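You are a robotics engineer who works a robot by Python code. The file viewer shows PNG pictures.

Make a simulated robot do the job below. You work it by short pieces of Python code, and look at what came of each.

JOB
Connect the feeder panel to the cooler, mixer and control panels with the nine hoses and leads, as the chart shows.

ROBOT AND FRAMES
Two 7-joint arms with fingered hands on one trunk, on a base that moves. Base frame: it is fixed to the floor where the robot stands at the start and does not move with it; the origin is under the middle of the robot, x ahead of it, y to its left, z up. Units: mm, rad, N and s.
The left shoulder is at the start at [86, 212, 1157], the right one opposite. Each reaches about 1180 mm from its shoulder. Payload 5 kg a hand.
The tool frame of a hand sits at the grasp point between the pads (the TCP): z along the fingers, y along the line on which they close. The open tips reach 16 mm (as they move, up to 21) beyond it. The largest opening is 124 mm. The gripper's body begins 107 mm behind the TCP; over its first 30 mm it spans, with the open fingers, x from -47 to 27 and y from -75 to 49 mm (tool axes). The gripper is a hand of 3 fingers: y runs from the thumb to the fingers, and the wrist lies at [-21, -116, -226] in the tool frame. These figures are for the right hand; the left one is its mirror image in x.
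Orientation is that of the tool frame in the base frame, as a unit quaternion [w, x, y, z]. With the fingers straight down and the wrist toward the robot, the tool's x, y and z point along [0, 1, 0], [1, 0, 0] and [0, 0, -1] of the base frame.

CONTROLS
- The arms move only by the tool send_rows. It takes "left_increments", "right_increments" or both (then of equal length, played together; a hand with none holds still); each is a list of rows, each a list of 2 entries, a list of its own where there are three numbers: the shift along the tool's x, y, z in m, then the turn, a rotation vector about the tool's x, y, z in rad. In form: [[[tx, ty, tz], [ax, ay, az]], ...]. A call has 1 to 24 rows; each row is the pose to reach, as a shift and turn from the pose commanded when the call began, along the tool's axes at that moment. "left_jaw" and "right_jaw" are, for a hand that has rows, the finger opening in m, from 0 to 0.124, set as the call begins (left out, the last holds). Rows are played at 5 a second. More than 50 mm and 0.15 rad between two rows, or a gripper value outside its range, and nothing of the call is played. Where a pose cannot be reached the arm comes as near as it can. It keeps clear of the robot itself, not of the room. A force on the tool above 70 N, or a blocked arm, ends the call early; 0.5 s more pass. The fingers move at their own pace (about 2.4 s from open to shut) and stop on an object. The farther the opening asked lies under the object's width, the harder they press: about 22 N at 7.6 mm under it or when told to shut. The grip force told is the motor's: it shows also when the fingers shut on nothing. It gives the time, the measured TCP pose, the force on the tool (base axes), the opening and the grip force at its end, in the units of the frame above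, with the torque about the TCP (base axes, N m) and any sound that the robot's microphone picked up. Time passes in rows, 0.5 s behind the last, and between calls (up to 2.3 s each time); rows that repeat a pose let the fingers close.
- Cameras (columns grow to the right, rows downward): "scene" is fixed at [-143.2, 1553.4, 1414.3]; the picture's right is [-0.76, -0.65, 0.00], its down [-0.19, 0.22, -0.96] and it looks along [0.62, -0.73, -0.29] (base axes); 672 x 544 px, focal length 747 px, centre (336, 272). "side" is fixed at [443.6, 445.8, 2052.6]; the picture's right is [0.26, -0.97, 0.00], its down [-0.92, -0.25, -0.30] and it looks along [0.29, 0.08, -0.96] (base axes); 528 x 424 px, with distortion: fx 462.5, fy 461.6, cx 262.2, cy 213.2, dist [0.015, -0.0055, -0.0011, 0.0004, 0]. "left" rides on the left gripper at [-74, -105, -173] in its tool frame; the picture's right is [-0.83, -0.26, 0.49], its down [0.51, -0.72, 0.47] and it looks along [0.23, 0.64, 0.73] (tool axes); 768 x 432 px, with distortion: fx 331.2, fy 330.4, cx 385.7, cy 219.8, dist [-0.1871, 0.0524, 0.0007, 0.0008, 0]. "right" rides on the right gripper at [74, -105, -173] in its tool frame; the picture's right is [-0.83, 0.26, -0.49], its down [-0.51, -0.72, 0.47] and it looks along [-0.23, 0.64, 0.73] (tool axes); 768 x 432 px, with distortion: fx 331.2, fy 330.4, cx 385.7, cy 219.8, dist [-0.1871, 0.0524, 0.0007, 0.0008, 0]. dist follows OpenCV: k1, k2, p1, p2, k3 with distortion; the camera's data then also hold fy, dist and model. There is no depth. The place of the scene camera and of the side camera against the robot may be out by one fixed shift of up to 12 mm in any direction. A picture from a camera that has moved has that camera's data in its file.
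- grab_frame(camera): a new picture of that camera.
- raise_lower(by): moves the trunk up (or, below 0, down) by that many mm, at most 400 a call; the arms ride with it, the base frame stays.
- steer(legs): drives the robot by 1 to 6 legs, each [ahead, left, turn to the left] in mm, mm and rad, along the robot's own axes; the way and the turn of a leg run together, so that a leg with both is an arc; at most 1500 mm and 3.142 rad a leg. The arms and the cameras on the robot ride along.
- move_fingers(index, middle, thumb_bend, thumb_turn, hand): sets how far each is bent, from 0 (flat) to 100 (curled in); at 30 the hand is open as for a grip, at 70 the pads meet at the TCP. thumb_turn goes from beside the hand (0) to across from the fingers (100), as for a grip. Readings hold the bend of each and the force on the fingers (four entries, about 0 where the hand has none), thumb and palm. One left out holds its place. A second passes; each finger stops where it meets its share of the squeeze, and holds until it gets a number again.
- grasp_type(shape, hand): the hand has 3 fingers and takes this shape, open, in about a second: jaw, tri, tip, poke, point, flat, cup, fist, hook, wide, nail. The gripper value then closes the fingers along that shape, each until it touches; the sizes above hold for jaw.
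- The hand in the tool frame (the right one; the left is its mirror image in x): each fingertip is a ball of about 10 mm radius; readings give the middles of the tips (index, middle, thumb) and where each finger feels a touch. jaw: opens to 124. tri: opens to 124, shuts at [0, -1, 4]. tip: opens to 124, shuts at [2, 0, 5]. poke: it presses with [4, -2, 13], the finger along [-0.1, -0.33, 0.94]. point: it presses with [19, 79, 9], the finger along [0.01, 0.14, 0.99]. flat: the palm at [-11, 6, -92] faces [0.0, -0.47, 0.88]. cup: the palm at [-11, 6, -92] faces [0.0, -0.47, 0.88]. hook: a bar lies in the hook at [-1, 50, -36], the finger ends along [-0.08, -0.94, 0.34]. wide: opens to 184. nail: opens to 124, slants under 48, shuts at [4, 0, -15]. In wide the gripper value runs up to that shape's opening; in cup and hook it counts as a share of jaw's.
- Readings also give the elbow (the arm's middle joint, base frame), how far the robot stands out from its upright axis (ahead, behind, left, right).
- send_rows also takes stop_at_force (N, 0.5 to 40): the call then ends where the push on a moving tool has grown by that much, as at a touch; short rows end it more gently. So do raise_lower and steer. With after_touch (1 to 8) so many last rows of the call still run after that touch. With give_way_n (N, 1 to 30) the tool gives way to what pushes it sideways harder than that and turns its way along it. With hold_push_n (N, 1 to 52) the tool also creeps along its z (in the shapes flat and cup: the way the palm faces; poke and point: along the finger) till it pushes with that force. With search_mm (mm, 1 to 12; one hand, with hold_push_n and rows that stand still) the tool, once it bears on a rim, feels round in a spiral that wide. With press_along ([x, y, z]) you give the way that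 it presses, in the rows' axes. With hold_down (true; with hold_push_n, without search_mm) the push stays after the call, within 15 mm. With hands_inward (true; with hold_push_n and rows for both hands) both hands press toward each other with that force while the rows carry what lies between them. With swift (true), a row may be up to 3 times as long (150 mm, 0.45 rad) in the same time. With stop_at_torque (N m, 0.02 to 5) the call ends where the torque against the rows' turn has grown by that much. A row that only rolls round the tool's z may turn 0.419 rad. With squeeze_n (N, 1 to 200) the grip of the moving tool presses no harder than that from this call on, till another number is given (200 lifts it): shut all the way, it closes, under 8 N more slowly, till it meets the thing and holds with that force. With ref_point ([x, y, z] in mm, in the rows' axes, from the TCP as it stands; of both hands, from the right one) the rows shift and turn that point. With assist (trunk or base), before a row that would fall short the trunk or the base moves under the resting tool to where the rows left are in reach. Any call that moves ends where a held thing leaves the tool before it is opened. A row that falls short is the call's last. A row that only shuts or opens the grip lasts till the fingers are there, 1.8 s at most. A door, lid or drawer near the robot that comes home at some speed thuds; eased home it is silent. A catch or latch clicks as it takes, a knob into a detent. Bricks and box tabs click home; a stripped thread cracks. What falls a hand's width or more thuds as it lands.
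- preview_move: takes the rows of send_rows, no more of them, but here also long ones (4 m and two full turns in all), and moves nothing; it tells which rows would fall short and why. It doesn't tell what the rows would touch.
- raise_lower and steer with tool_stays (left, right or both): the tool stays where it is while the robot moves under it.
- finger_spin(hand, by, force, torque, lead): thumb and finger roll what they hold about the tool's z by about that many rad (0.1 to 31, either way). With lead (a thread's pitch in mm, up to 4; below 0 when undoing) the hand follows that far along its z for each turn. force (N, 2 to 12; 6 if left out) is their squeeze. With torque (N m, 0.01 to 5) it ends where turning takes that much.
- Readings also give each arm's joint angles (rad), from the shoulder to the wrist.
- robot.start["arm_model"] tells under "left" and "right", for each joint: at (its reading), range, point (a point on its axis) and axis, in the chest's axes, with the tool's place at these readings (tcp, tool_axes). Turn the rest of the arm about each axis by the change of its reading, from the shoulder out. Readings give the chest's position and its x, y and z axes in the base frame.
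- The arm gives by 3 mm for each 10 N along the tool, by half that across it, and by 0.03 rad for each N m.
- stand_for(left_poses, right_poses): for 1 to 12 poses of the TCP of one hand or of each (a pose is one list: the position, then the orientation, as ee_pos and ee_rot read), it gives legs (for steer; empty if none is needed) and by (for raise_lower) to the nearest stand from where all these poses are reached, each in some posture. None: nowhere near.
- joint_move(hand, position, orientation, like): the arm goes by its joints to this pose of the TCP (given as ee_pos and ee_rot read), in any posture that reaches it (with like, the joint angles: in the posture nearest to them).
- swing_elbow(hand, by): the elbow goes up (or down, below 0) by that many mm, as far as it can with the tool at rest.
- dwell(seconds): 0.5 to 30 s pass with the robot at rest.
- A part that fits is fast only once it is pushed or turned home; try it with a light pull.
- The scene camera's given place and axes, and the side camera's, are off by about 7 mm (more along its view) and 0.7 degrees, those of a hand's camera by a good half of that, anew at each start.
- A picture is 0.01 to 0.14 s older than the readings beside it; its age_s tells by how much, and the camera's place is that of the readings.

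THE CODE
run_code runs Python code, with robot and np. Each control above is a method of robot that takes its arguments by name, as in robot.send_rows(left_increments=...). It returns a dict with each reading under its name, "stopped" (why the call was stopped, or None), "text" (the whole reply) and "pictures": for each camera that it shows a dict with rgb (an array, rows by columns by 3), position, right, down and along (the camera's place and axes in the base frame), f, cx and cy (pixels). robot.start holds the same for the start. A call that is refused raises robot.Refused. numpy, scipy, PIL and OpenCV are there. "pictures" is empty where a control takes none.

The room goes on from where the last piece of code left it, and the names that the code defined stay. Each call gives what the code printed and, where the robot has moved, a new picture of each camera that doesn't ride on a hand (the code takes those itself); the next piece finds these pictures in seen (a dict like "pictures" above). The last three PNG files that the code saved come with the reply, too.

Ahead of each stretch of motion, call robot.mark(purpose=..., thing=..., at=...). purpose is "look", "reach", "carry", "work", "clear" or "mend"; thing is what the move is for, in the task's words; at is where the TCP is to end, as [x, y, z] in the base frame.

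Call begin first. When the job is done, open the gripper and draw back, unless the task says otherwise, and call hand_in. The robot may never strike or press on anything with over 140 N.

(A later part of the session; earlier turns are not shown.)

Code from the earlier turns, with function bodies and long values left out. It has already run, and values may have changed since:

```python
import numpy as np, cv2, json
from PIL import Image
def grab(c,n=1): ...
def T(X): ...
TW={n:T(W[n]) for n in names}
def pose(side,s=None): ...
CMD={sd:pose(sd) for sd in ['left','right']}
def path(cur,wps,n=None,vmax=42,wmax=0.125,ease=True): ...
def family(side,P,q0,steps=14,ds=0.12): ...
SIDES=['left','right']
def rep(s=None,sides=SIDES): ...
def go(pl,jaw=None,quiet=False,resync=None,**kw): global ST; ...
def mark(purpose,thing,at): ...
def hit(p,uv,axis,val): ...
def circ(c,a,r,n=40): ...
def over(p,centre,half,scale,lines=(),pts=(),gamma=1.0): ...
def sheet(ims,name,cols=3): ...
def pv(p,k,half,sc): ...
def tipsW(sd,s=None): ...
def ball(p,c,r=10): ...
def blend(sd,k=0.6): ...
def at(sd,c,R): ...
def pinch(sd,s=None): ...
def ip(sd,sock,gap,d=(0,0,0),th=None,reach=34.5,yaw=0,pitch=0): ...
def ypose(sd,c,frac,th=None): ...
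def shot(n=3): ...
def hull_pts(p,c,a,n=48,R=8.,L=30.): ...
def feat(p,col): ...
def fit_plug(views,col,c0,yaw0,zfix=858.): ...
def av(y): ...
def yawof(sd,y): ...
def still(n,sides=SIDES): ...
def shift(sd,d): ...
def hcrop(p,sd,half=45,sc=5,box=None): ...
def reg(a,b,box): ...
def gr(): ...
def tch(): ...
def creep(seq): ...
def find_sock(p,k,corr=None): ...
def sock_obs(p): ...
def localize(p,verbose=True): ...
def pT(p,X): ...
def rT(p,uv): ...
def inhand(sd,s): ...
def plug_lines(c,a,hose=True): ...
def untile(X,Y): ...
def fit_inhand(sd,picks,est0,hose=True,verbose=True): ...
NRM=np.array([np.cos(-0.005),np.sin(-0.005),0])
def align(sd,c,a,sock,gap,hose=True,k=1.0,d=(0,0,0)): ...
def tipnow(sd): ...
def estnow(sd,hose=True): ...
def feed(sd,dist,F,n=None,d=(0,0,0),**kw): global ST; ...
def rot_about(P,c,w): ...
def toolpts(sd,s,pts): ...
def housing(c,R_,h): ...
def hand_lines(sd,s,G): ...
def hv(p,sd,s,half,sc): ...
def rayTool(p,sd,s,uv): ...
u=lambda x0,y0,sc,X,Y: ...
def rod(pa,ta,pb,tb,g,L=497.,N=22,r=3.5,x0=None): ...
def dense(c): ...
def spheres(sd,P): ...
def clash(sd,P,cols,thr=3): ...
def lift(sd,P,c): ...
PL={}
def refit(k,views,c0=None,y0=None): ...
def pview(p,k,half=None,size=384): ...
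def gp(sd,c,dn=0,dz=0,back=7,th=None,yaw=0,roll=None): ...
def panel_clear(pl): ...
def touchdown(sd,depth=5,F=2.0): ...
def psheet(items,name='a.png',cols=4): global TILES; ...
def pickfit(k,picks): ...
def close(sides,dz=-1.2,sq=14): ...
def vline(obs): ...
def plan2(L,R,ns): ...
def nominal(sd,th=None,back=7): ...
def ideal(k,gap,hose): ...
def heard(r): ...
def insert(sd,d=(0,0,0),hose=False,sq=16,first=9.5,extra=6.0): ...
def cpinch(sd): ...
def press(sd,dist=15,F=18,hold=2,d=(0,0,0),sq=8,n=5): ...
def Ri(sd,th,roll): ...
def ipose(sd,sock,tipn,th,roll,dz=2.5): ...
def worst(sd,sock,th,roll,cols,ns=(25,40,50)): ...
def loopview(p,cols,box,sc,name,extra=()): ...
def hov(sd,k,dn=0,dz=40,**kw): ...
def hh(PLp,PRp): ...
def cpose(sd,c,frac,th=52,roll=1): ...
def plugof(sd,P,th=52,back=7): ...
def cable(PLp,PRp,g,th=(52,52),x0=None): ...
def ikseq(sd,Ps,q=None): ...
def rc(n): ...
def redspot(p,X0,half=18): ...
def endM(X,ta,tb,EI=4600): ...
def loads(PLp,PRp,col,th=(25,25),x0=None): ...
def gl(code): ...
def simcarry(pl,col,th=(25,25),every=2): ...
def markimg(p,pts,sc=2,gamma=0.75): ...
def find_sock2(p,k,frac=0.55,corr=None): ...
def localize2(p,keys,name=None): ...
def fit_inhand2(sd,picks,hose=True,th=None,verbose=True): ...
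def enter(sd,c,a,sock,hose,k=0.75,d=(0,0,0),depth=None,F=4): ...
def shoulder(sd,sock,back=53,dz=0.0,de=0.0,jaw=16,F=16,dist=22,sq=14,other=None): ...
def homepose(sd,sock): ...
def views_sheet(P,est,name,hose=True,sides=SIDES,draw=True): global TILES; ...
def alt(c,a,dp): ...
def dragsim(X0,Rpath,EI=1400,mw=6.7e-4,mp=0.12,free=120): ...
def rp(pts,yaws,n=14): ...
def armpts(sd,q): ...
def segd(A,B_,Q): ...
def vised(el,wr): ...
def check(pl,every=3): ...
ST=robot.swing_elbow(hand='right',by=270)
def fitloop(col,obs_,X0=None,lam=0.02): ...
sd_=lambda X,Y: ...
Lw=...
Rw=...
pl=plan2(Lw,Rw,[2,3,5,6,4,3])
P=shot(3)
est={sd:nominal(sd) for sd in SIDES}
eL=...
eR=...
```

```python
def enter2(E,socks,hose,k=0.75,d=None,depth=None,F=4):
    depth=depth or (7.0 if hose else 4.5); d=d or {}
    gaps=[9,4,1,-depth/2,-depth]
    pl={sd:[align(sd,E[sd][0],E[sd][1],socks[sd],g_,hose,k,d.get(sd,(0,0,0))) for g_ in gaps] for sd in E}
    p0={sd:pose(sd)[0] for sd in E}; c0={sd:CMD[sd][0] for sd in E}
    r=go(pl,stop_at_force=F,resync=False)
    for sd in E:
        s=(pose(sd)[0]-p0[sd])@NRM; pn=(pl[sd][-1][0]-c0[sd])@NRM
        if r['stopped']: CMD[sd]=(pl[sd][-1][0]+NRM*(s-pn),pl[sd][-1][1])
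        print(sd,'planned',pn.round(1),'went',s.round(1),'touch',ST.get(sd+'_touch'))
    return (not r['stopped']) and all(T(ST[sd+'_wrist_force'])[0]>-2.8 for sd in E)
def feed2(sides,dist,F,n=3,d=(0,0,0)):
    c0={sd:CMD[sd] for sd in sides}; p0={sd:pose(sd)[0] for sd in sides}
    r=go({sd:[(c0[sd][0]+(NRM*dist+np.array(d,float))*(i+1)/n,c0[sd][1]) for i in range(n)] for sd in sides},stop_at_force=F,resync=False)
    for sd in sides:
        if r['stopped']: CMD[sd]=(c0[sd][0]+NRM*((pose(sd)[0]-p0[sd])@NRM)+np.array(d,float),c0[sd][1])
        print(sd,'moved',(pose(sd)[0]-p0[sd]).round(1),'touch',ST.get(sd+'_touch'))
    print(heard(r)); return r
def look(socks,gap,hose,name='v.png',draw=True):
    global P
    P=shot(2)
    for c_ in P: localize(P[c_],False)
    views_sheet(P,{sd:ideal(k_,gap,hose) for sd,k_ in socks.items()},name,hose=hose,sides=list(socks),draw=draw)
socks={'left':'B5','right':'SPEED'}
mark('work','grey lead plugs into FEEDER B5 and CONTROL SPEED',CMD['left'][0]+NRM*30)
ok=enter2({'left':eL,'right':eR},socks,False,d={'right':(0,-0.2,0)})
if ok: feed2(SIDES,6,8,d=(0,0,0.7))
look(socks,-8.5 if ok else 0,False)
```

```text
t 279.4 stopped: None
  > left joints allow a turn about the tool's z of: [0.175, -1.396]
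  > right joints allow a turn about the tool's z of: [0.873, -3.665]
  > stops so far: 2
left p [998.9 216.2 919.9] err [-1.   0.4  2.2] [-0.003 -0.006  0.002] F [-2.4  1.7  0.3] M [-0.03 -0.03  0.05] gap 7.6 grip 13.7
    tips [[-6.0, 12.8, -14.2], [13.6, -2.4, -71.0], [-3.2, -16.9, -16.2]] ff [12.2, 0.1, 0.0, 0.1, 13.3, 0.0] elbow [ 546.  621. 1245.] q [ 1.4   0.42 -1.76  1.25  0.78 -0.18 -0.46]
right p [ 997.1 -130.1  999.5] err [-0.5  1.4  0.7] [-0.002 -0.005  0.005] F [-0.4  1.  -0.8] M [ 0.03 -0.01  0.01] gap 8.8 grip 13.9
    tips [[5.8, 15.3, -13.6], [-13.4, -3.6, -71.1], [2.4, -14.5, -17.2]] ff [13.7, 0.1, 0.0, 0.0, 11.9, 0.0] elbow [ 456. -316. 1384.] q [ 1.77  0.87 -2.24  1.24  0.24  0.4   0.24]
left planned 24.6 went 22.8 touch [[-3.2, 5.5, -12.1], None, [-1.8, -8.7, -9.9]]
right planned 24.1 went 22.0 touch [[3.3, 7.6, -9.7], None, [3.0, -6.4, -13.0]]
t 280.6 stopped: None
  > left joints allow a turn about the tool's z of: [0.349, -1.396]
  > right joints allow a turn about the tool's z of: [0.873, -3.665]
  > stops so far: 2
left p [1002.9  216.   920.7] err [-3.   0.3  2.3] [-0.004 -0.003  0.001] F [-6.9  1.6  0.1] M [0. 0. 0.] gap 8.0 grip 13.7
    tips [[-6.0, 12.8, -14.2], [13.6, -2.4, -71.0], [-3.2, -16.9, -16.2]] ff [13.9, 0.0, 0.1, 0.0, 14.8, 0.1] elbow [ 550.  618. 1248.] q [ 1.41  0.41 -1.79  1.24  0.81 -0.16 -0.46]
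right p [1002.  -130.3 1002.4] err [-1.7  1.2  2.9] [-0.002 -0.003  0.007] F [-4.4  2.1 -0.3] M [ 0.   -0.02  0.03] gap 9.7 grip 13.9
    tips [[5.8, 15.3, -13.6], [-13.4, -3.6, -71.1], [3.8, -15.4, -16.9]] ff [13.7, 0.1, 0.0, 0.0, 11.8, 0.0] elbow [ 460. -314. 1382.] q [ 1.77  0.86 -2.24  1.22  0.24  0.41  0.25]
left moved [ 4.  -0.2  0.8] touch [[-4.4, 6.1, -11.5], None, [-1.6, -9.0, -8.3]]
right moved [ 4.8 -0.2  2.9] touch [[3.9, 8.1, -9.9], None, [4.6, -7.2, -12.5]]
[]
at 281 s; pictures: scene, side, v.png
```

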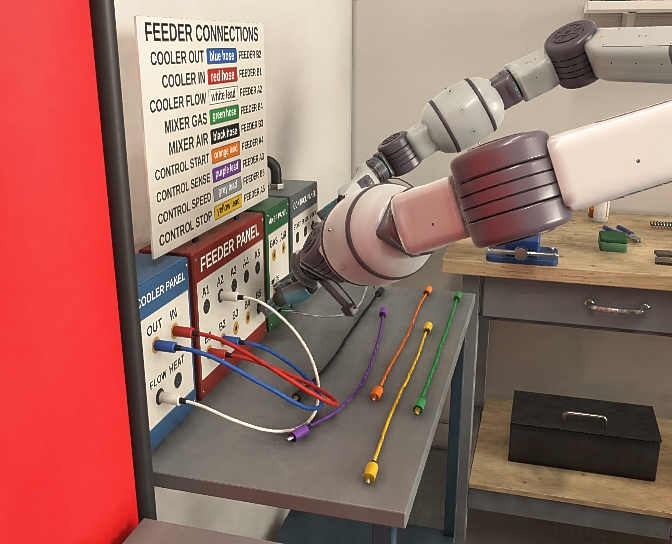

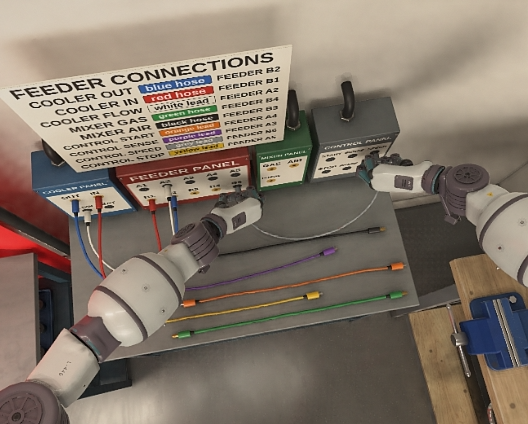

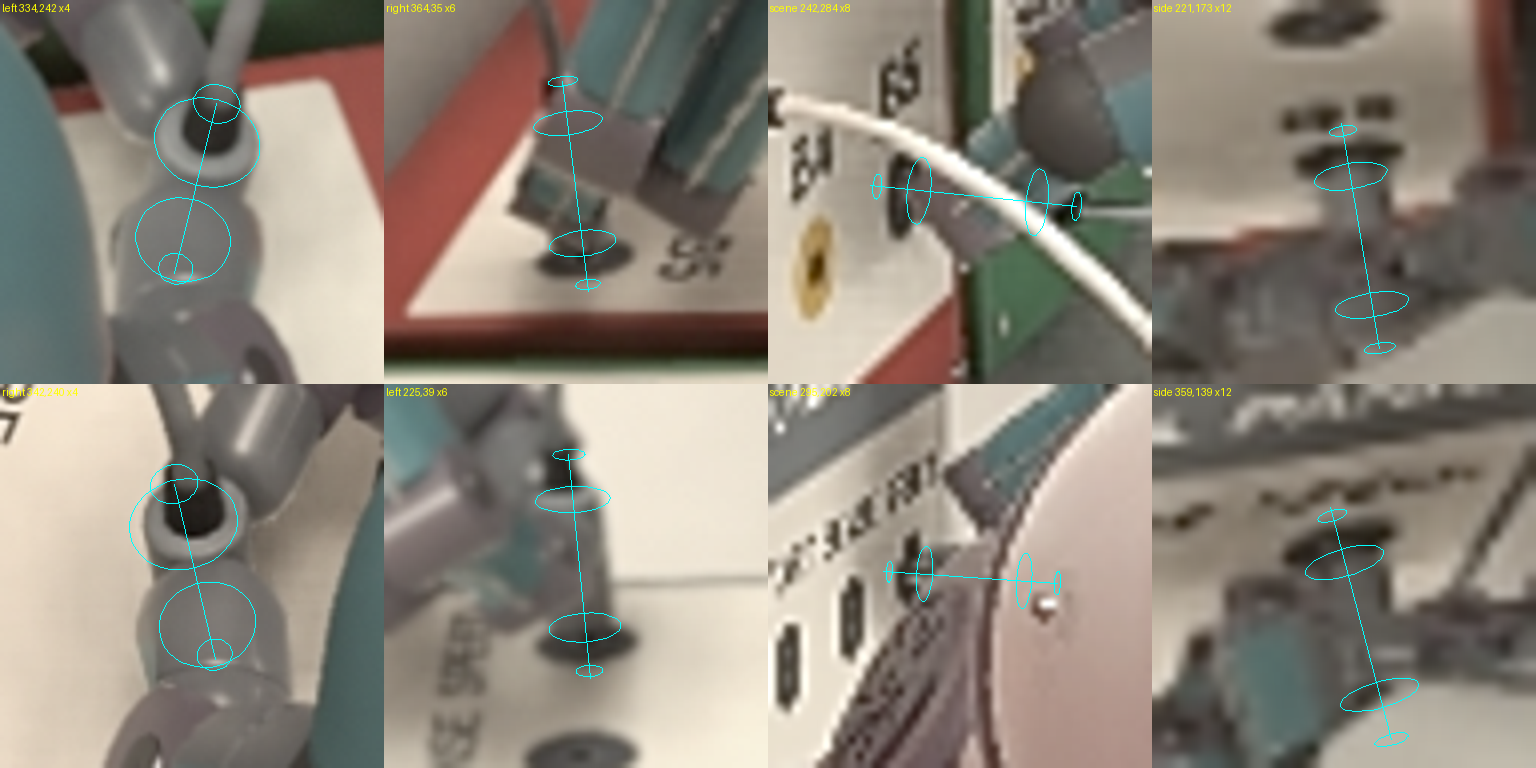

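```python
def seat(socks,back=52,dz=-0.5,de=None,jaw=16,F=20,dist=23,sq=14,up=1.5):
    de=de or {}; pl={}
    for sd,sock in socks.items():
        pm=pinch(sd); d=TW[sock]-NRM*back+[0,0,dz]-pm; d[1]=de.get(sd,0)
        print(sd,'pinch',pm.round(1),'shift',d.round(1))
        pl[sd]=[shift(sd,[-1.5,0,0]),shift(sd,d*[0.5,1,0.7]),shift(sd,d)]
    go(pl,jaw=jaw,squeeze_n=sq,quiet=True)
    go(still(2,list(socks)),jaw=0,squeeze_n=sq,quiet=True); res={}
    for sd in socks:
        if ST[sd+'_finger_gap']>5.5: print(sd,'fingers not shut',ST[sd+'_finger_gap']); res[sd]=False; continue
        res[sd]=bool(heard(feed2([sd],dist,F,n=7,d=(0,0,up))))
    return res
print(seat(socks,de={'left':1,'right':1}))
look(socks,-12.5,False)
```

```text
left pinch [988.5 217.5 926.7] shift [-23.6   1.   -5.4]
right pinch [ 987.6 -131.6 1008.5] shift [-24.5   1.   -7.2]
t 286.7 stopped: stopped in row 7 (left hand): the force on the tool changed by as much as was asked; the commanded pose now lies on the row's line, as far along as the tool got
  > left joints allow a turn about the tool's z of: [0.175, -1.396]
  > heard: snap
  > stops so far: 2
  > stopped in row 7 (left hand): the force on the tool changed by as much as was asked; the commanded pose now lies on the row's line, as far along as the tool got
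left p [990.8 216.5 916. ] err [-14.4  -0.1   1.5] [-0.004 -0.003  0.001] F [-6.  -0.7  1.5] M [-0.05  0.02  0.03] gap 0.0 grip 13.9
    tips [[-6.8, 7.1, -13.7], [11.5, -2.4, -71.0], [-4.3, -11.9, -16.3]] ff [0.0, 0.1, 0.0, 0.0, 0.0, 0.1] elbow [ 541.  633. 1234.] q [ 1.37  0.44 -1.73  1.28  0.75 -0.2  -0.46]
left moved [ 9.1 -0.6  0.6] touch None
['heard: snap']
t 288.6 stopped: stopped in row 6 (right hand): the force on the tool changed by as much as was asked; the commanded pose now lies on the row's line, as far along as the tool got
  > right joints allow a turn about the tool's z of: [2.443, -3.665]
  > stops so far: 2
  > stopped in row 6 (right hand): the force on the tool changed by as much as was asked; the commanded pose now lies on the row's line, as far along as the tool got
right p [ 985.6 -128.3  993.2] err [-16.6   2.3  -0.6] [-0.003 -0.003  0.005] F [-3.5  0.2  1.7] M [ 0.03 -0.01  0.03] gap 0.0 grip 14.3
    tips [[6.1, 6.8, -14.3], [-12.9, -3.6, -71.2], [3.0, -10.6, -17.3]] ff [0.1, 0.0, 0.1, 0.1, 0.0, 0.0] elbow [ 450. -324. 1377.] q [ 1.75  0.9  -2.22  1.28  0.22  0.38  0.24]
right moved [ 6.6  1.6 -1.4] touch None
[]
{'left': True, 'right': False}
at 289 s; pictures: scene, side, v.png
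```

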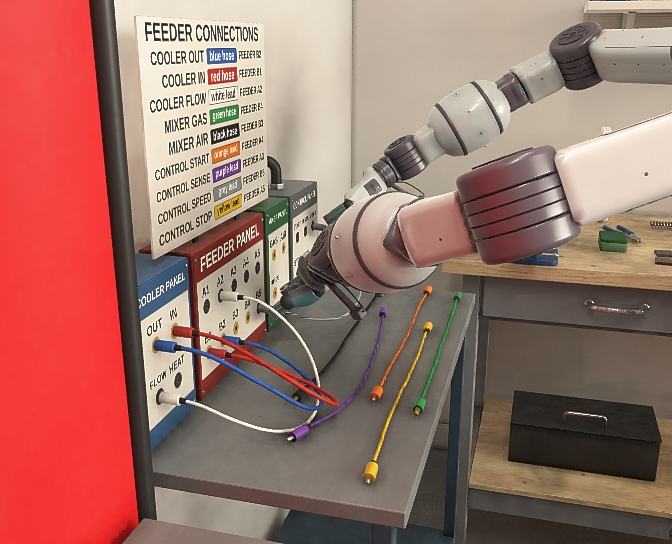

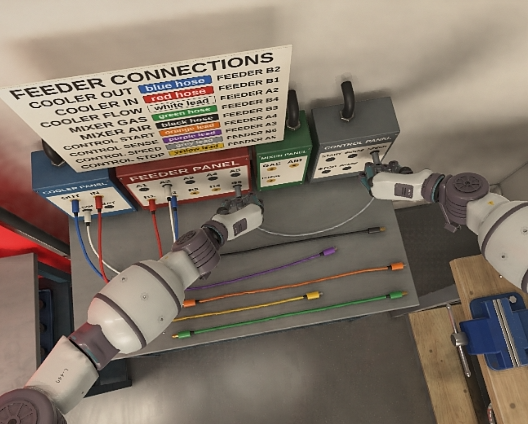

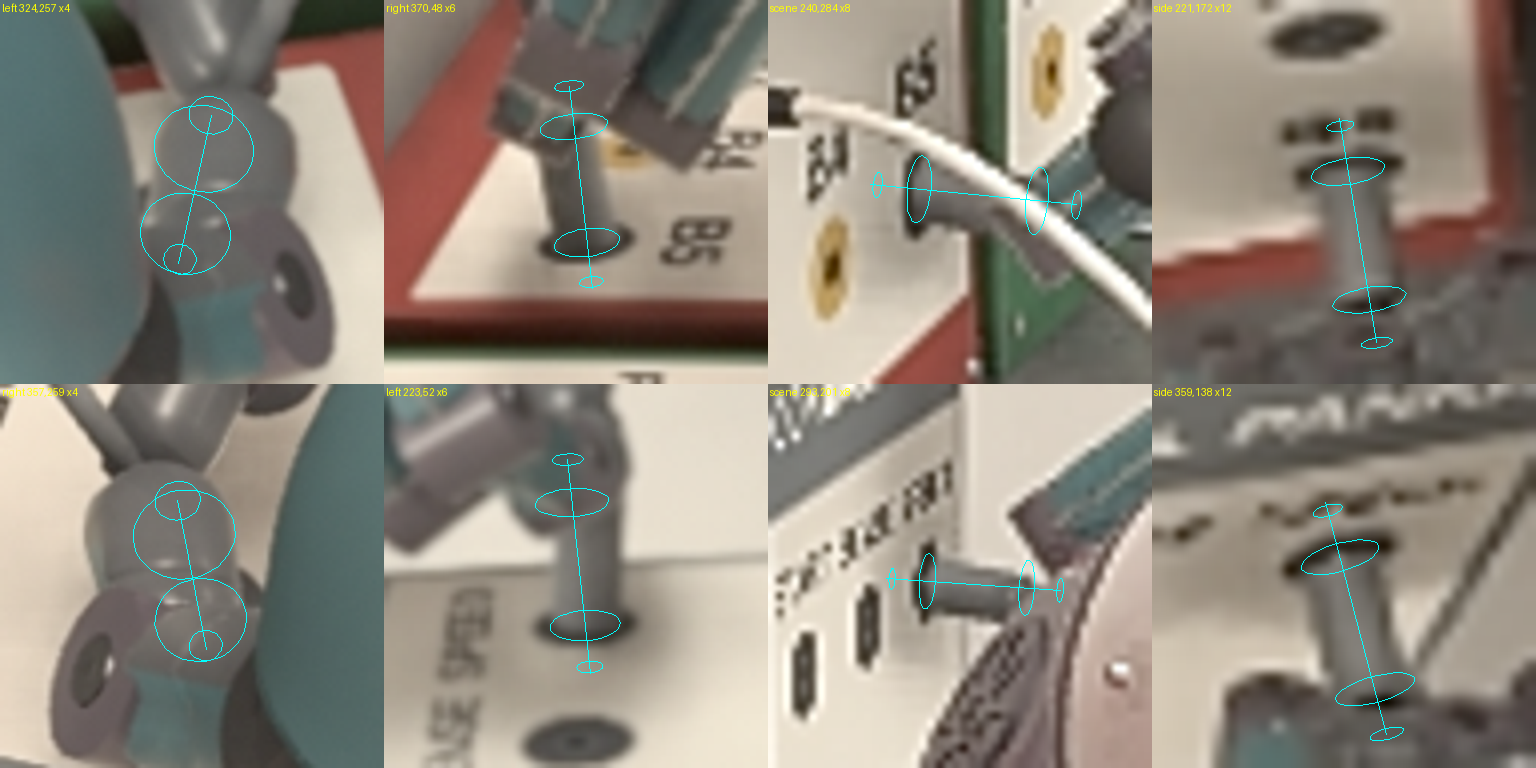

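```python
def push_up(sd,prof,F):
    c0=CMD[sd]; p0=pose(sd)[0]
    r=go({sd:[(c0[0]+NRM*s_+[0,0,z_],c0[1]) for s_,z_ in prof]},stop_at_force=F,resync=False); dp=pose(sd)[0]-p0
    if r['stopped']: CMD[sd]=(c0[0]+[0,0,0.5*(dp[2]+prof[-1][1])]+NRM*(dp@NRM),c0[1])
    print(sd,heard(r),dp.round(1)); return bool(heard(r))
push_up('right',((2.5,0.5),(4.5,2),(6.5,3.2),(9,4),(12,4)),20)
look({'right':'SPEED'},-12.5,False)
```

```text
t 290.1 stopped: None
  > right joints allow a turn about the tool's z of: [0.873, -3.665]
  > heard: snap
  > stops so far: 2
right p [ 990.4 -128.   998.4] err [-7.3  2.7  0.6] [-0.003 -0.003  0.003] F [-20.    0.   -0.2] M [ 0.   -0.07 -0.15] gap 0.0 grip 13.9
    tips [[5.3, 6.6, -15.1], [-12.9, -3.6, -71.2], [4.0, -10.6, -17.4]] ff [0.1, 0.0, 0.1, 0.1, 10.6, 0.0] elbow [ 452. -322. 1380.] q [ 1.76  0.88 -2.23  1.26  0.22  0.39  0.26]
right ['heard: snap'] [4.8 0.3 5.2]
at 290 s; pictures: scene, side, v.png
```

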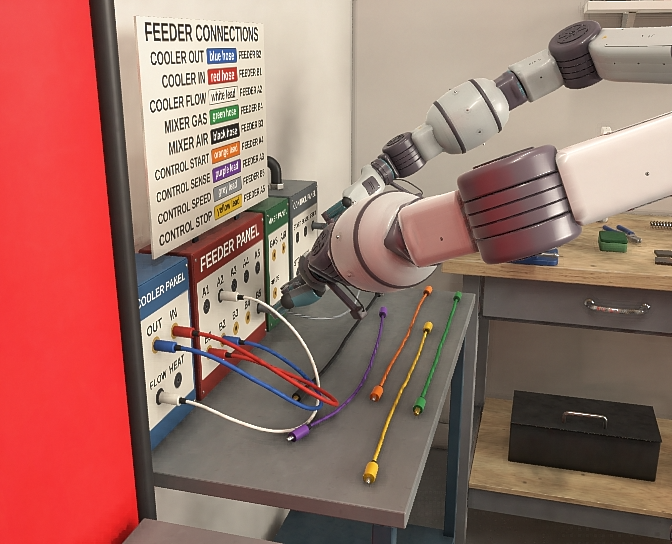

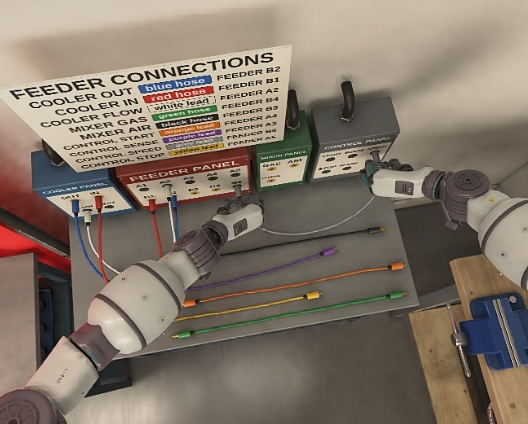

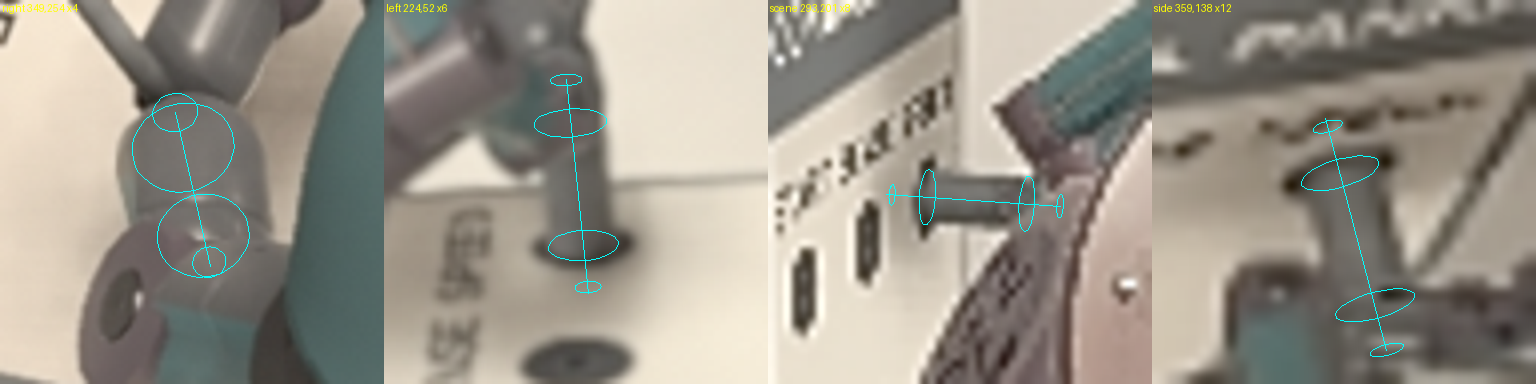

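```python
DONE=['blue','white','red','grey']
PROF=((4,0),(8,0),(11,0.5),(14,2),(17,3.3),(20,4),(23,4))
def seat(socks,back=52,dz=-0.5,de=None,jaw=16,F=20,sq=14,extra=0):
    de=de or {}; pl={}
    for sd,sock in socks.items():
        pm=pinch(sd); d=TW[sock]-NRM*(back+extra)+[0,0,dz]-pm; d[1]=de.get(sd,0)
        print(sd,'pinch',pm.round(1),'shift',d.round(1))
        pl[sd]=[shift(sd,[-1.5,0,0]),shift(sd,d*[0.5,1,0.7]),shift(sd,d)]
    go(pl,jaw=jaw,squeeze_n=sq,quiet=True)
    go(still(2,list(socks)),jaw=0,squeeze_n=sq,quiet=True); res={}
    for sd in socks:
        if ST[sd+'_finger_gap']>5.5: print(sd,'fingers not shut',ST[sd+'_finger_gap']); res[sd]=False; continue
        res[sd]=push_up(sd,[(s_+extra*min(1,(i+1)/4),z_) for i,(s_,z_) in enumerate(PROF)],F)
    return res
CMD['right']=(CMD['right'][0]+[0,1.5,0],CMD['right'][1]); blend('left',0.8)
PL['yellowL']=(np.array([704,621,858.]),np.pi/2); PL['yellowR']=(np.array([711,75,858.]),-np.pi/2)
refit('yellowL',[P['scene']]); refit('yellowR',[P['side']])
Lw=[shift('left',[-12,0,0]),shift('left',[-40,5,35]),cpose('left',[820,290,1020],0.7,52,1),cpose('left',[715,480,990],0.25,52,2),cpose('left',[700,595,925],0.03,52,2),hov('left','yellowL',dz=35)]
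Rw=[shift('right',[-16,0,0]),shift('right',[-45,5,30]),cpose('right',[850,-50,1050],0.75,48,1),cpose('right',[755,30,1000],0.3,48,2),cpose('right',[715,75,930],0.04,52,2),hov('right','yellowR',dz=35)]
pl=plan2(Lw,Rw,[2,2,5,7,4,2]); ok=check(pl); panel_clear(pl)
```

```text
yellowL [703.8 619.6 858. ] 91.3
yellowR [710.7  78.4 858. ] -85.1
left max step 38.8 0.124
right max step 25.5 0.137
rows 22 hand-hand 109 vise 230 {'left': ('elbow lowest', [315.0, 801.0, 1114.0], [0.73, 0.87, -1.14, 1.94, -0.15, -1.7, 0.67]), 'right': ('elbow lowest', [537.0, -167.0, 1243.0], [1.41, 0.5, -2.0, 1.88, 0.32, -1.88, 1.21])} 
{'left': {'panel': 36.0, 'table': 36.6, 'post': 233}, 'right': {'panel': 29.7, 'table': 36.6, 'post': 577}}
at 290 s; pictures: none, as the robot has not moved
```

```python
mark('reach','yellow lead',Lw[-1][0])
r=go(pl,jaw=24); tch()
P=shot(3)
for c_ in P: localize(P[c_],False)
for sd,k in (('left','yellowL'),('right','yellowR')): refit(k,[P[sd]])
psheet([(P['left'],'yellowL'),(P['right'],'yellowR')])
sheet([Image.fromarray(P['left']['rgb']),Image.fromarray(P['right']['rgb'])],'b.png',2)
```

```text
t 295.0 stopped: None
  > left joints allow a turn about the tool's z of: [4.014, -3.142]
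  > right joints allow a turn about the tool's z of: [0.175, -3.84]
  > stops so far: 2
left p [706.8 626.9 888.8] err [ 1.5 -0.2 -1. ] [0.001 0.003 0.004] F [-0.  -1.   0.6] M [ 0.01 -0.   -0.02] gap 24.1 grip 0.0
    tips [[-5.7, 21.8, -14.1], [12.3, -4.0, -56.5], [-2.7, -22.9, -15.7]] ff [0.0, 0.1, 0.1, 0.1, 0.1, 0.1] elbow [ 319.  801. 1118.] q [ 0.74  0.87 -1.15  1.94 -0.14 -1.7   0.68]
right p [714.7  70.4 887. ] err [ 1.7 -0.7 -2.8] [-0.001 -0.003 -0.003] F [-0.1 -0.7  0.5] M [ 0.02  0.   -0.02] gap 24.2 grip 0.0
    tips [[4.5, 21.9, -14.2], [-12.6, -4.8, -57.0], [2.8, -22.7, -16.3]] ff [0.0, 0.0, 0.0, 0.0, 0.0, 0.0] elbow [ 532. -172. 1232.] q [ 1.38  0.51 -1.98  1.88  0.3  -1.89  1.2 ]
touch None None
yellowL [703.4 621.1 858. ] 90.3
yellowR [710.8  76.2 858. ] -87.6
at 295 s; pictures: scene, side, a.png, b.png
```

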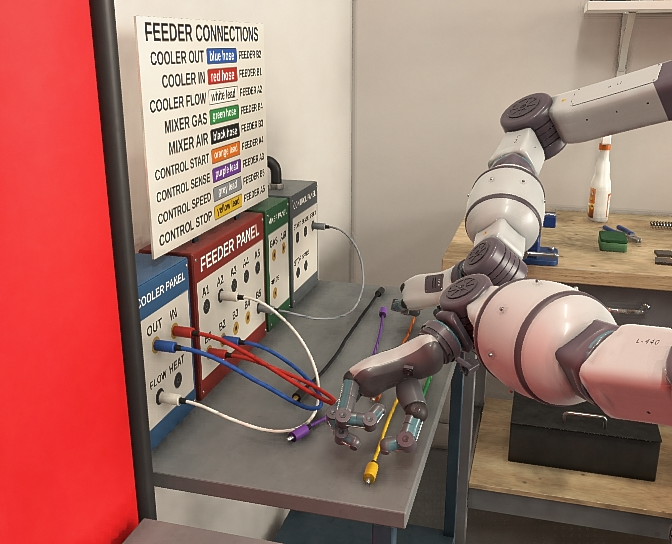

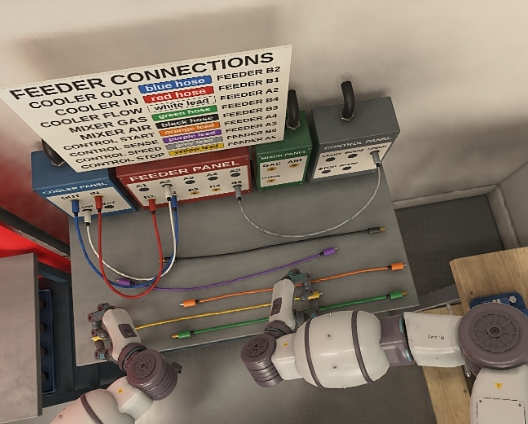

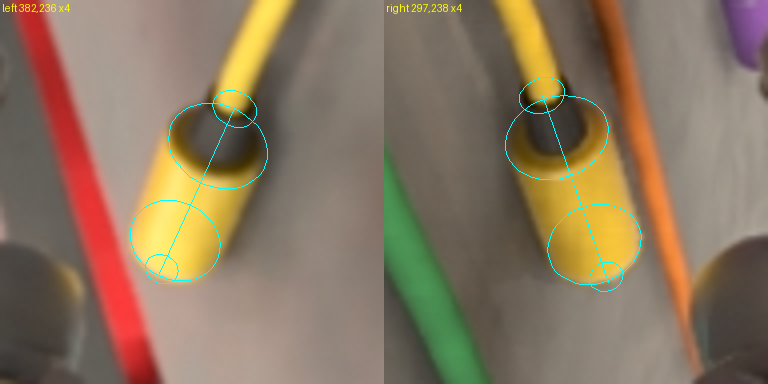

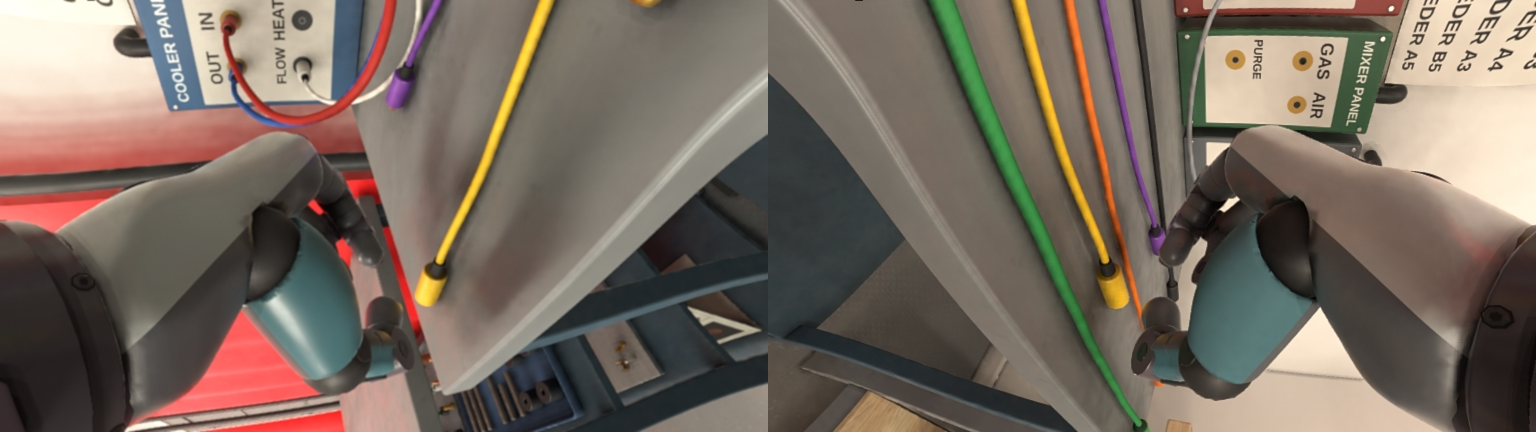

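```python
def pick(keys,kw=None,jaw=None,n=4,thing=''):
    kw=kw or {}
    for sd in keys: blend(sd,0.7)
    pl={sd:path(CMD[sd],[hov(sd,k_,dz=14,**kw.get(sd,{})),hov(sd,k_,dz=1.5,**kw.get(sd,{}))],n) for sd,k_ in keys.items()}
    mark('reach',thing,list(pl.values())[0][-1][0])
    r=go(pl,jaw=jaw,quiet=True); print(r['stopped'],{sd:(pinch(sd).round(1),T(ST[sd+'_wrist_force']).round(1)) for sd in keys})
    if r['stopped']: rep(); return False
    for sd in keys: blend(sd,0.4)
    r=go({sd:[hov(sd,k_,dz=-1.2,**kw.get(sd,{}))]*4 for sd,k_ in keys.items()},jaw=0,squeeze_n=14); tch(); print([pinch(sd).round(1) for sd in keys])
    sheet([hcrop(grab(sd,2),sd,70,5) for sd in keys],'b.png',2)
    return all(7<ST[sd+'_finger_gap']<14 for sd in keys)
print(pick({'left':'yellowL','right':'yellowR'},{'right':dict(roll=0.0)},jaw=22,thing='yellow lead'))
Lw=[cpose('left',[704,612,880],0.0,52,2),cpose('left',[700,590,945],0.06,54,2),cpose('left',[725,450,1030],0.35,56,1),cpose('left',[830,290,1070],0.8,54,0),cpose('left',[925,228,1025],0.98,52,0),ipose('left','A5',56,52,0)]
Rw=[cpose('right',[711,84,880],0.03,52,1),cpose('right',[712,70,945],0.08,54,2),cpose('right',[740,-15,1020],0.35,56,1),cpose('right',[835,-30,1020],0.8,54,0),cpose('right',[925,-19,950],0.98,52,0),ipose('right','STOP',56,52,0)]
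pl=plan2(Lw,Rw,[2,3,5,6,4,3]); ok=check(pl); panel_clear(pl); simcarry(pl,'yellow',(52,52))
for rr in (0,-10,-20): print(rr,worst('right','STOP',52,rr,DONE,ns=(26,40,52,60)))
```

```text
None {'left': (array([704.6, 616.3, 862. ]), array([-0.5, -0.4, -0.6])), 'right': (array([707.8,  83.1, 861.5]), array([ 0.3,  0.4, -0.3]))}
t 297.9 stopped: None
  > left joints allow a turn about the tool's z of: [4.189, -3.142]
  > right joints allow a turn about the tool's z of: [0.873, -3.665]
  > stops so far: 2
left p [705.6 629.5 855.3] err [0.5 0.9 1.7] [ 0.001 -0.004 -0.002] F [2.6 1.2 4.3] M [-0.07 -0.02  0.  ] gap 11.2 grip 14.0
    tips [[-5.8, 14.5, -15.2], [12.8, -4.7, -61.1], [-3.4, -15.5, -17.6]] ff [13.7, 0.0, 0.0, 0.0, 8.1, 0.0] elbow [ 317.  799. 1107.] q [ 0.72  0.86 -1.18  1.89 -0.18 -1.64  0.72]
right p [712.1  69.3 854.9] err [-0.5  0.5  1.3] [ 0.002 -0.     0.003] F [ 2.2 -0.6  6.6] M [ 0.15 -0.13 -0.04] gap 9.3 grip 14.5
    tips [[5.5, 13.9, -13.6], [-12.8, -4.7, -61.0], [3.4, -15.3, -17.3]] ff [14.6, 0.0, 0.1, 0.0, 10.7, 0.1] elbow [ 532. -162. 1214.] q [ 1.35  0.49 -1.98  1.81  0.32 -1.87  1.21]
touch [[-5.1, 7.0, -9.8], None, [-2.7, -7.7, -13.1]] [[4.6, 6.9, -9.3], None, [2.2, -8.8, -11.1]]
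[array([703.9, 615. , 861.2]), array([709.9,  83.7, 860.9])]
True
left max step 38.5 0.13
right max step 33.9 0.13
rows 23 hand-hand 108 vise 170 {'left': ('elbow lowest', [314.0, 799.0, 1111.0], [1.38, 0.52, -1.57, 1.45, 0.87, -0.37, -0.62]), 'right': ('elbow lowest', [534.0, -161.0, 1219.0], [1.42, 0.85, -1.82, 1.34, -0.33, 0.2, 0.58])} 
{'left': {'panel': 45.1, 'table': 8.6, 'post': 234}, 'right': {'panel': 46.3, 'table': 8.2, 'post': 568}}
0 [(-5, -1), (-5, 1)] low [695. 416. 853.] nmin 694.0 len 496.0 {} 108
2 [(-10, 1), (-10, -1)] low [704. 345. 853.] nmin 702.0 len 499.0 {} 108
4 [(-11, 2), (-11, -2)] low [696. 330. 889.] nmin 694.0 len 499.0 {} 112
6 [(-12, 3), (-12, -3)] low [687. 291. 916.] nmin 685.0 len 498.0 {} 136
8 [(-14, 4), (-14, -3)] low [674. 237. 933.] nmin 673.0 len 498.0 {} 174
10 [(-17, 2), (-16, -2)] low [659. 205. 926.] nmin 659.0 len 497.0 {} 205
12 [(-18, 1), (-16, -2)] low [661. 155. 927.] nmin 659.0 len 497.0 {} 215
14 [(-19, 1), (-16, -3)] low [678. 131. 932.] nmin 677.0 len 497.0 {} 191
16 [(-19, 2), (-17, -4)] low [708. 113. 925.] nmin 707.0 len 497.0 {} 161
18 [(-20, 1), (-17, -5)] low [753.  85. 888.] nmin 749.0 len 497.0 {} 132
20 [(-20, 1), (-17, -5)] low [785.  84. 863.] nmin 780.0 len 497.0 {'grey': 16} 122
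22 [(-19, 1), (-16, -5)] low [801.  83. 853.] nmin 797.0 len 497.0 {'grey': 5} 119
0 {}
-10 {}
-20 {}
at 298 s; pictures: scene, side, b.png
```

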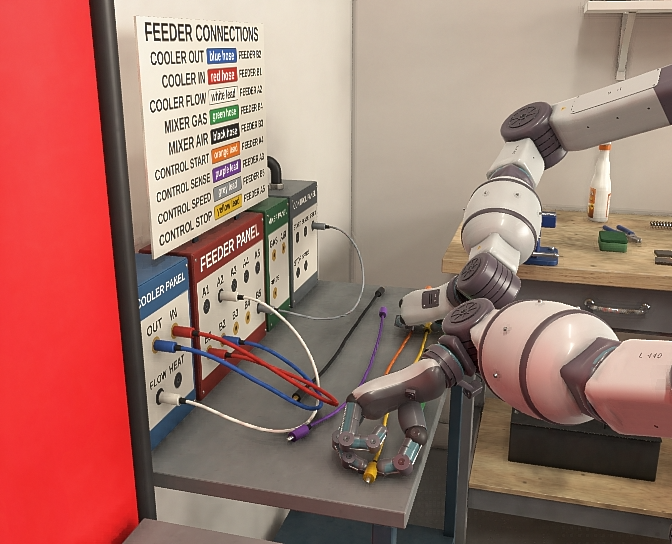

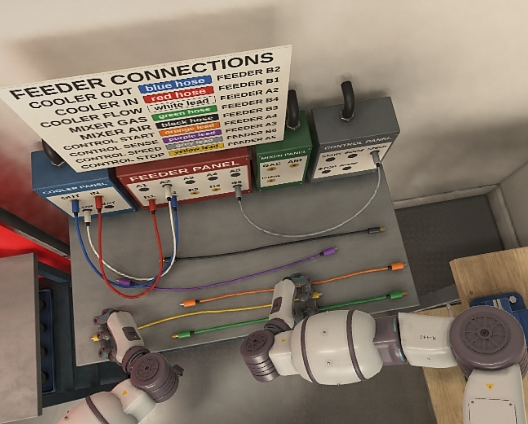

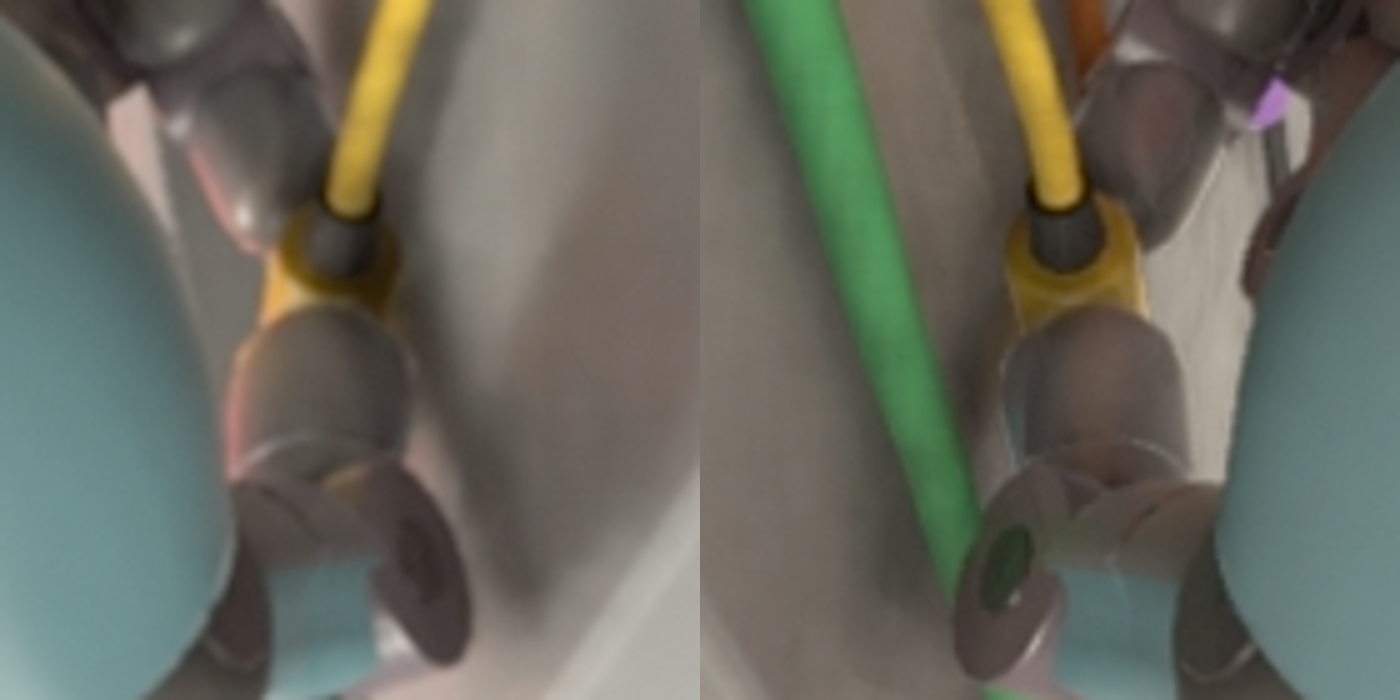

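```python
Lw[0]=cpose('left',[704,610,880],0.0,52,2); Lw[1]=cpose('left',[700,585,945],0.06,54,2); Lw[2]=cpose('left',[725,445,1030],0.35,56,1)
pl=plan2(Lw,Rw,[2,3,5,6,4,3]); assert check(pl)
mark('carry','yellow lead to FEEDER A5 and CONTROL STOP',Lw[-1][0])
r=go(pl); tch()
def standoff(hose,sides=SIDES):
    global P,est
    P=shot(3)
    for c_ in P: localize(P[c_])
    est={sd:nominal(sd) for sd in sides}; print(est)
    views_sheet(P,est,'v.png',hose=hose,sides=sides,draw=False)
standoff(False)
```

```text
left max step 38.1 0.13
right max step 33.9 0.13
rows 23 hand-hand 105 vise 170 {'left': ('elbow lowest', [314.0, 799.0, 1111.0], [1.38, 0.52, -1.58, 1.45, 0.87, -0.37, -0.62]), 'right': ('elbow lowest', [534.0, -161.0, 1219.0], [1.42, 0.85, -1.82, 1.34, -0.33, 0.2, 0.58])} 
t 303.7 stopped: None
  > left joints allow a turn about the tool's z of: [3.491, -1.571]
  > right joints allow a turn about the tool's z of: [2.269, -3.665]
  > stops so far: 2
left p [975.8 215.7 998.5] err [ 0.5 -2.5  0.1] [ 0.002 -0.002  0.002] F [ 0.1  0.3 -1. ] M [0.04 0.01 0.01] gap 8.3 grip 7.0
    tips [[-5.9, 14.8, -13.6], [12.7, -2.9, -72.3], [-3.4, -15.5, -17.6]] ff [6.2, 0.1, 0.0, 0.1, 5.8, 0.0] elbow [ 531.  662. 1249.] q [ 1.38  0.51 -1.59  1.44  0.85 -0.36 -0.59]
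right p [974.4 -15.2 919.1] err [0.3 0.8 0.7] [-0.003 -0.004  0.003] F [ 0.   0.1 -0.2] M [-0.03  0.01  0.  ] gap 6.8 grip 6.2
    tips [[5.8, 13.1, -14.2], [-11.5, -2.1, -71.0], [3.2, -17.0, -15.5]] ff [6.7, 0.0, 0.1, 0.0, 6.2, 0.0] elbow [ 455. -301. 1283.] q [ 1.43  0.84 -1.84  1.33 -0.27  0.2   0.53]
touch [[-6.1, 5.9, -14.0], None, [-5.2, -7.4, -12.6]] [[4.9, 6.0, -13.7], None, [4.8, -8.7, -12.1]]
scene ['HEAT', 'A1', 'A3', 'A4', 'A5', 'B3', 'B4', 'GAS', 'AIR', 'PURGE'] shift [ 0.   0.1 -0. ] [-0.  0.  0.] res 0.16
side ['HEAT', 'A1', 'A3', 'A4', 'A5', 'B3', 'B4', 'GAS', 'AIR', 'PURGE', 'START', 'SENSE', 'STOP', 'SPARE'] shift [-0.  -0.   0.1] [-0. -0.  0.] res 0.25
left ['A4', 'B4', 'START', 'SENSE', 'STOP'] shift [-0.1  0.1 -0.6] [-0.     0.001 -0.001] res 0.07
right ['B3', 'SPARE'] shift [-0.  -0.4 -0.7] [-0.001 -0.     0.002] res 0.04
{'left': (array([ 968.361,  217.137, 1001.915]), array([1.   , 0.002, 0.002])), 'right': (array([966.956, -16.706, 922.503]), array([1.   , 0.003, 0.004]))}
at 304 s; pictures: scene, side, v.png
```

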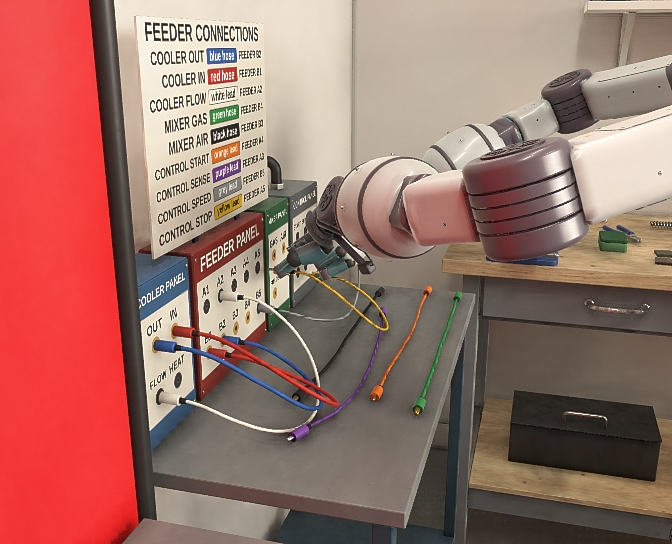

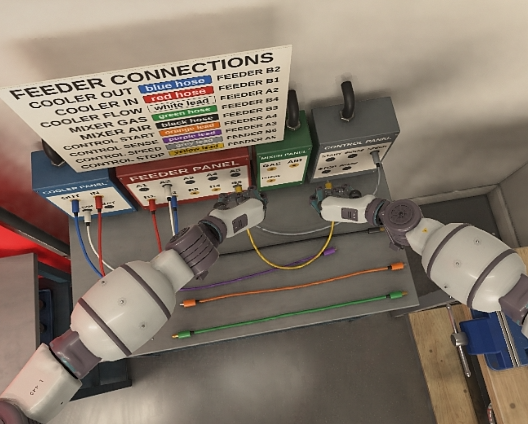

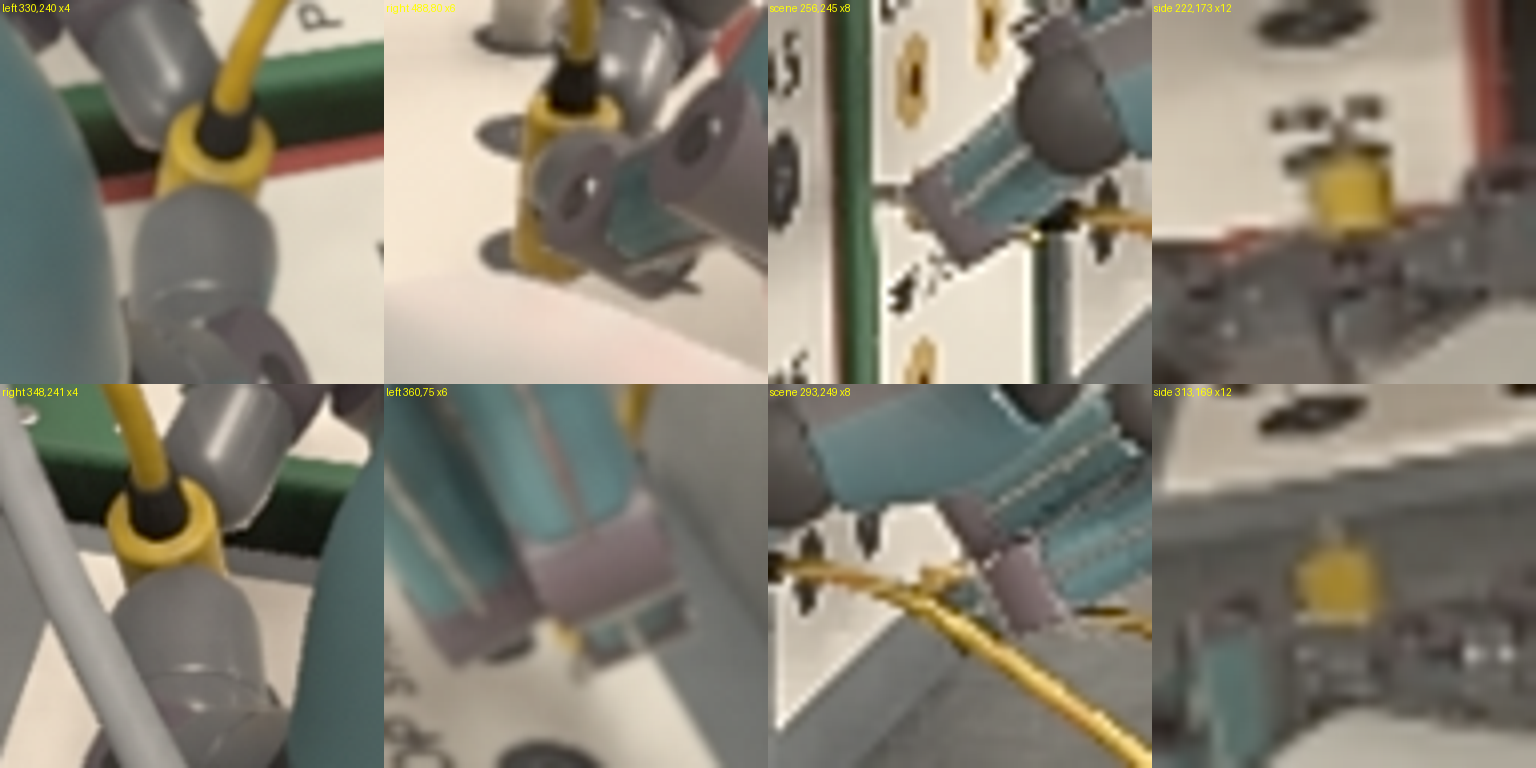

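```python
eL=fit_inhand2('left',[('rear',221,143),('sr',232,104),('rear',574,108),('sr',579,62),('front',553,262),('tip',873,192),('sr',1080,214),('tip',1341,119),('front',1348,166)],False)
eR=fit_inhand2('right',[('rear',162,521),('sr',150,479),('tip',580,683),('sr',1092,613),('tip',1328,515),('front',1336,556)],False)
print(TW['A5'],TW['STOP'])
views_sheet(P,{'left':eL,'right':eR},'v.png',hose=False)
```

```text
left hand shift [-0.1  0.2 -0.8] c [969.5 217.  999.6] yaw,pitch [0.2 0.9] tip [ 997.   217.1 1000. ] res [-0.1 -0.5 -0.5 -0.4 -0.3  0.4  0.1 -2.   0.7 -0.8 -3.2  0.3 -1.3 -0.2  0.3 -1.4  1.3  2.   0.4 -0.3 -1.3  0.   0.1]
right hand shift [ 0.  -0.5 -0.8] c [965.2 -17.1 919.7] yaw,pitch [1.9 2.2] tip [992.6 -16.2 920.8] res [-0.7 -0.4 -0.7  0.4 -1.8 -0.9 -7.1 -3.3 -0.8  0.8  1.1  4.8 -0.6 -0.1 -1.7  0.5  0.4]
[1016.898  219.423 1001.826] [1015.669  -17.798  921.848]
at 304 s; pictures: v.png
```

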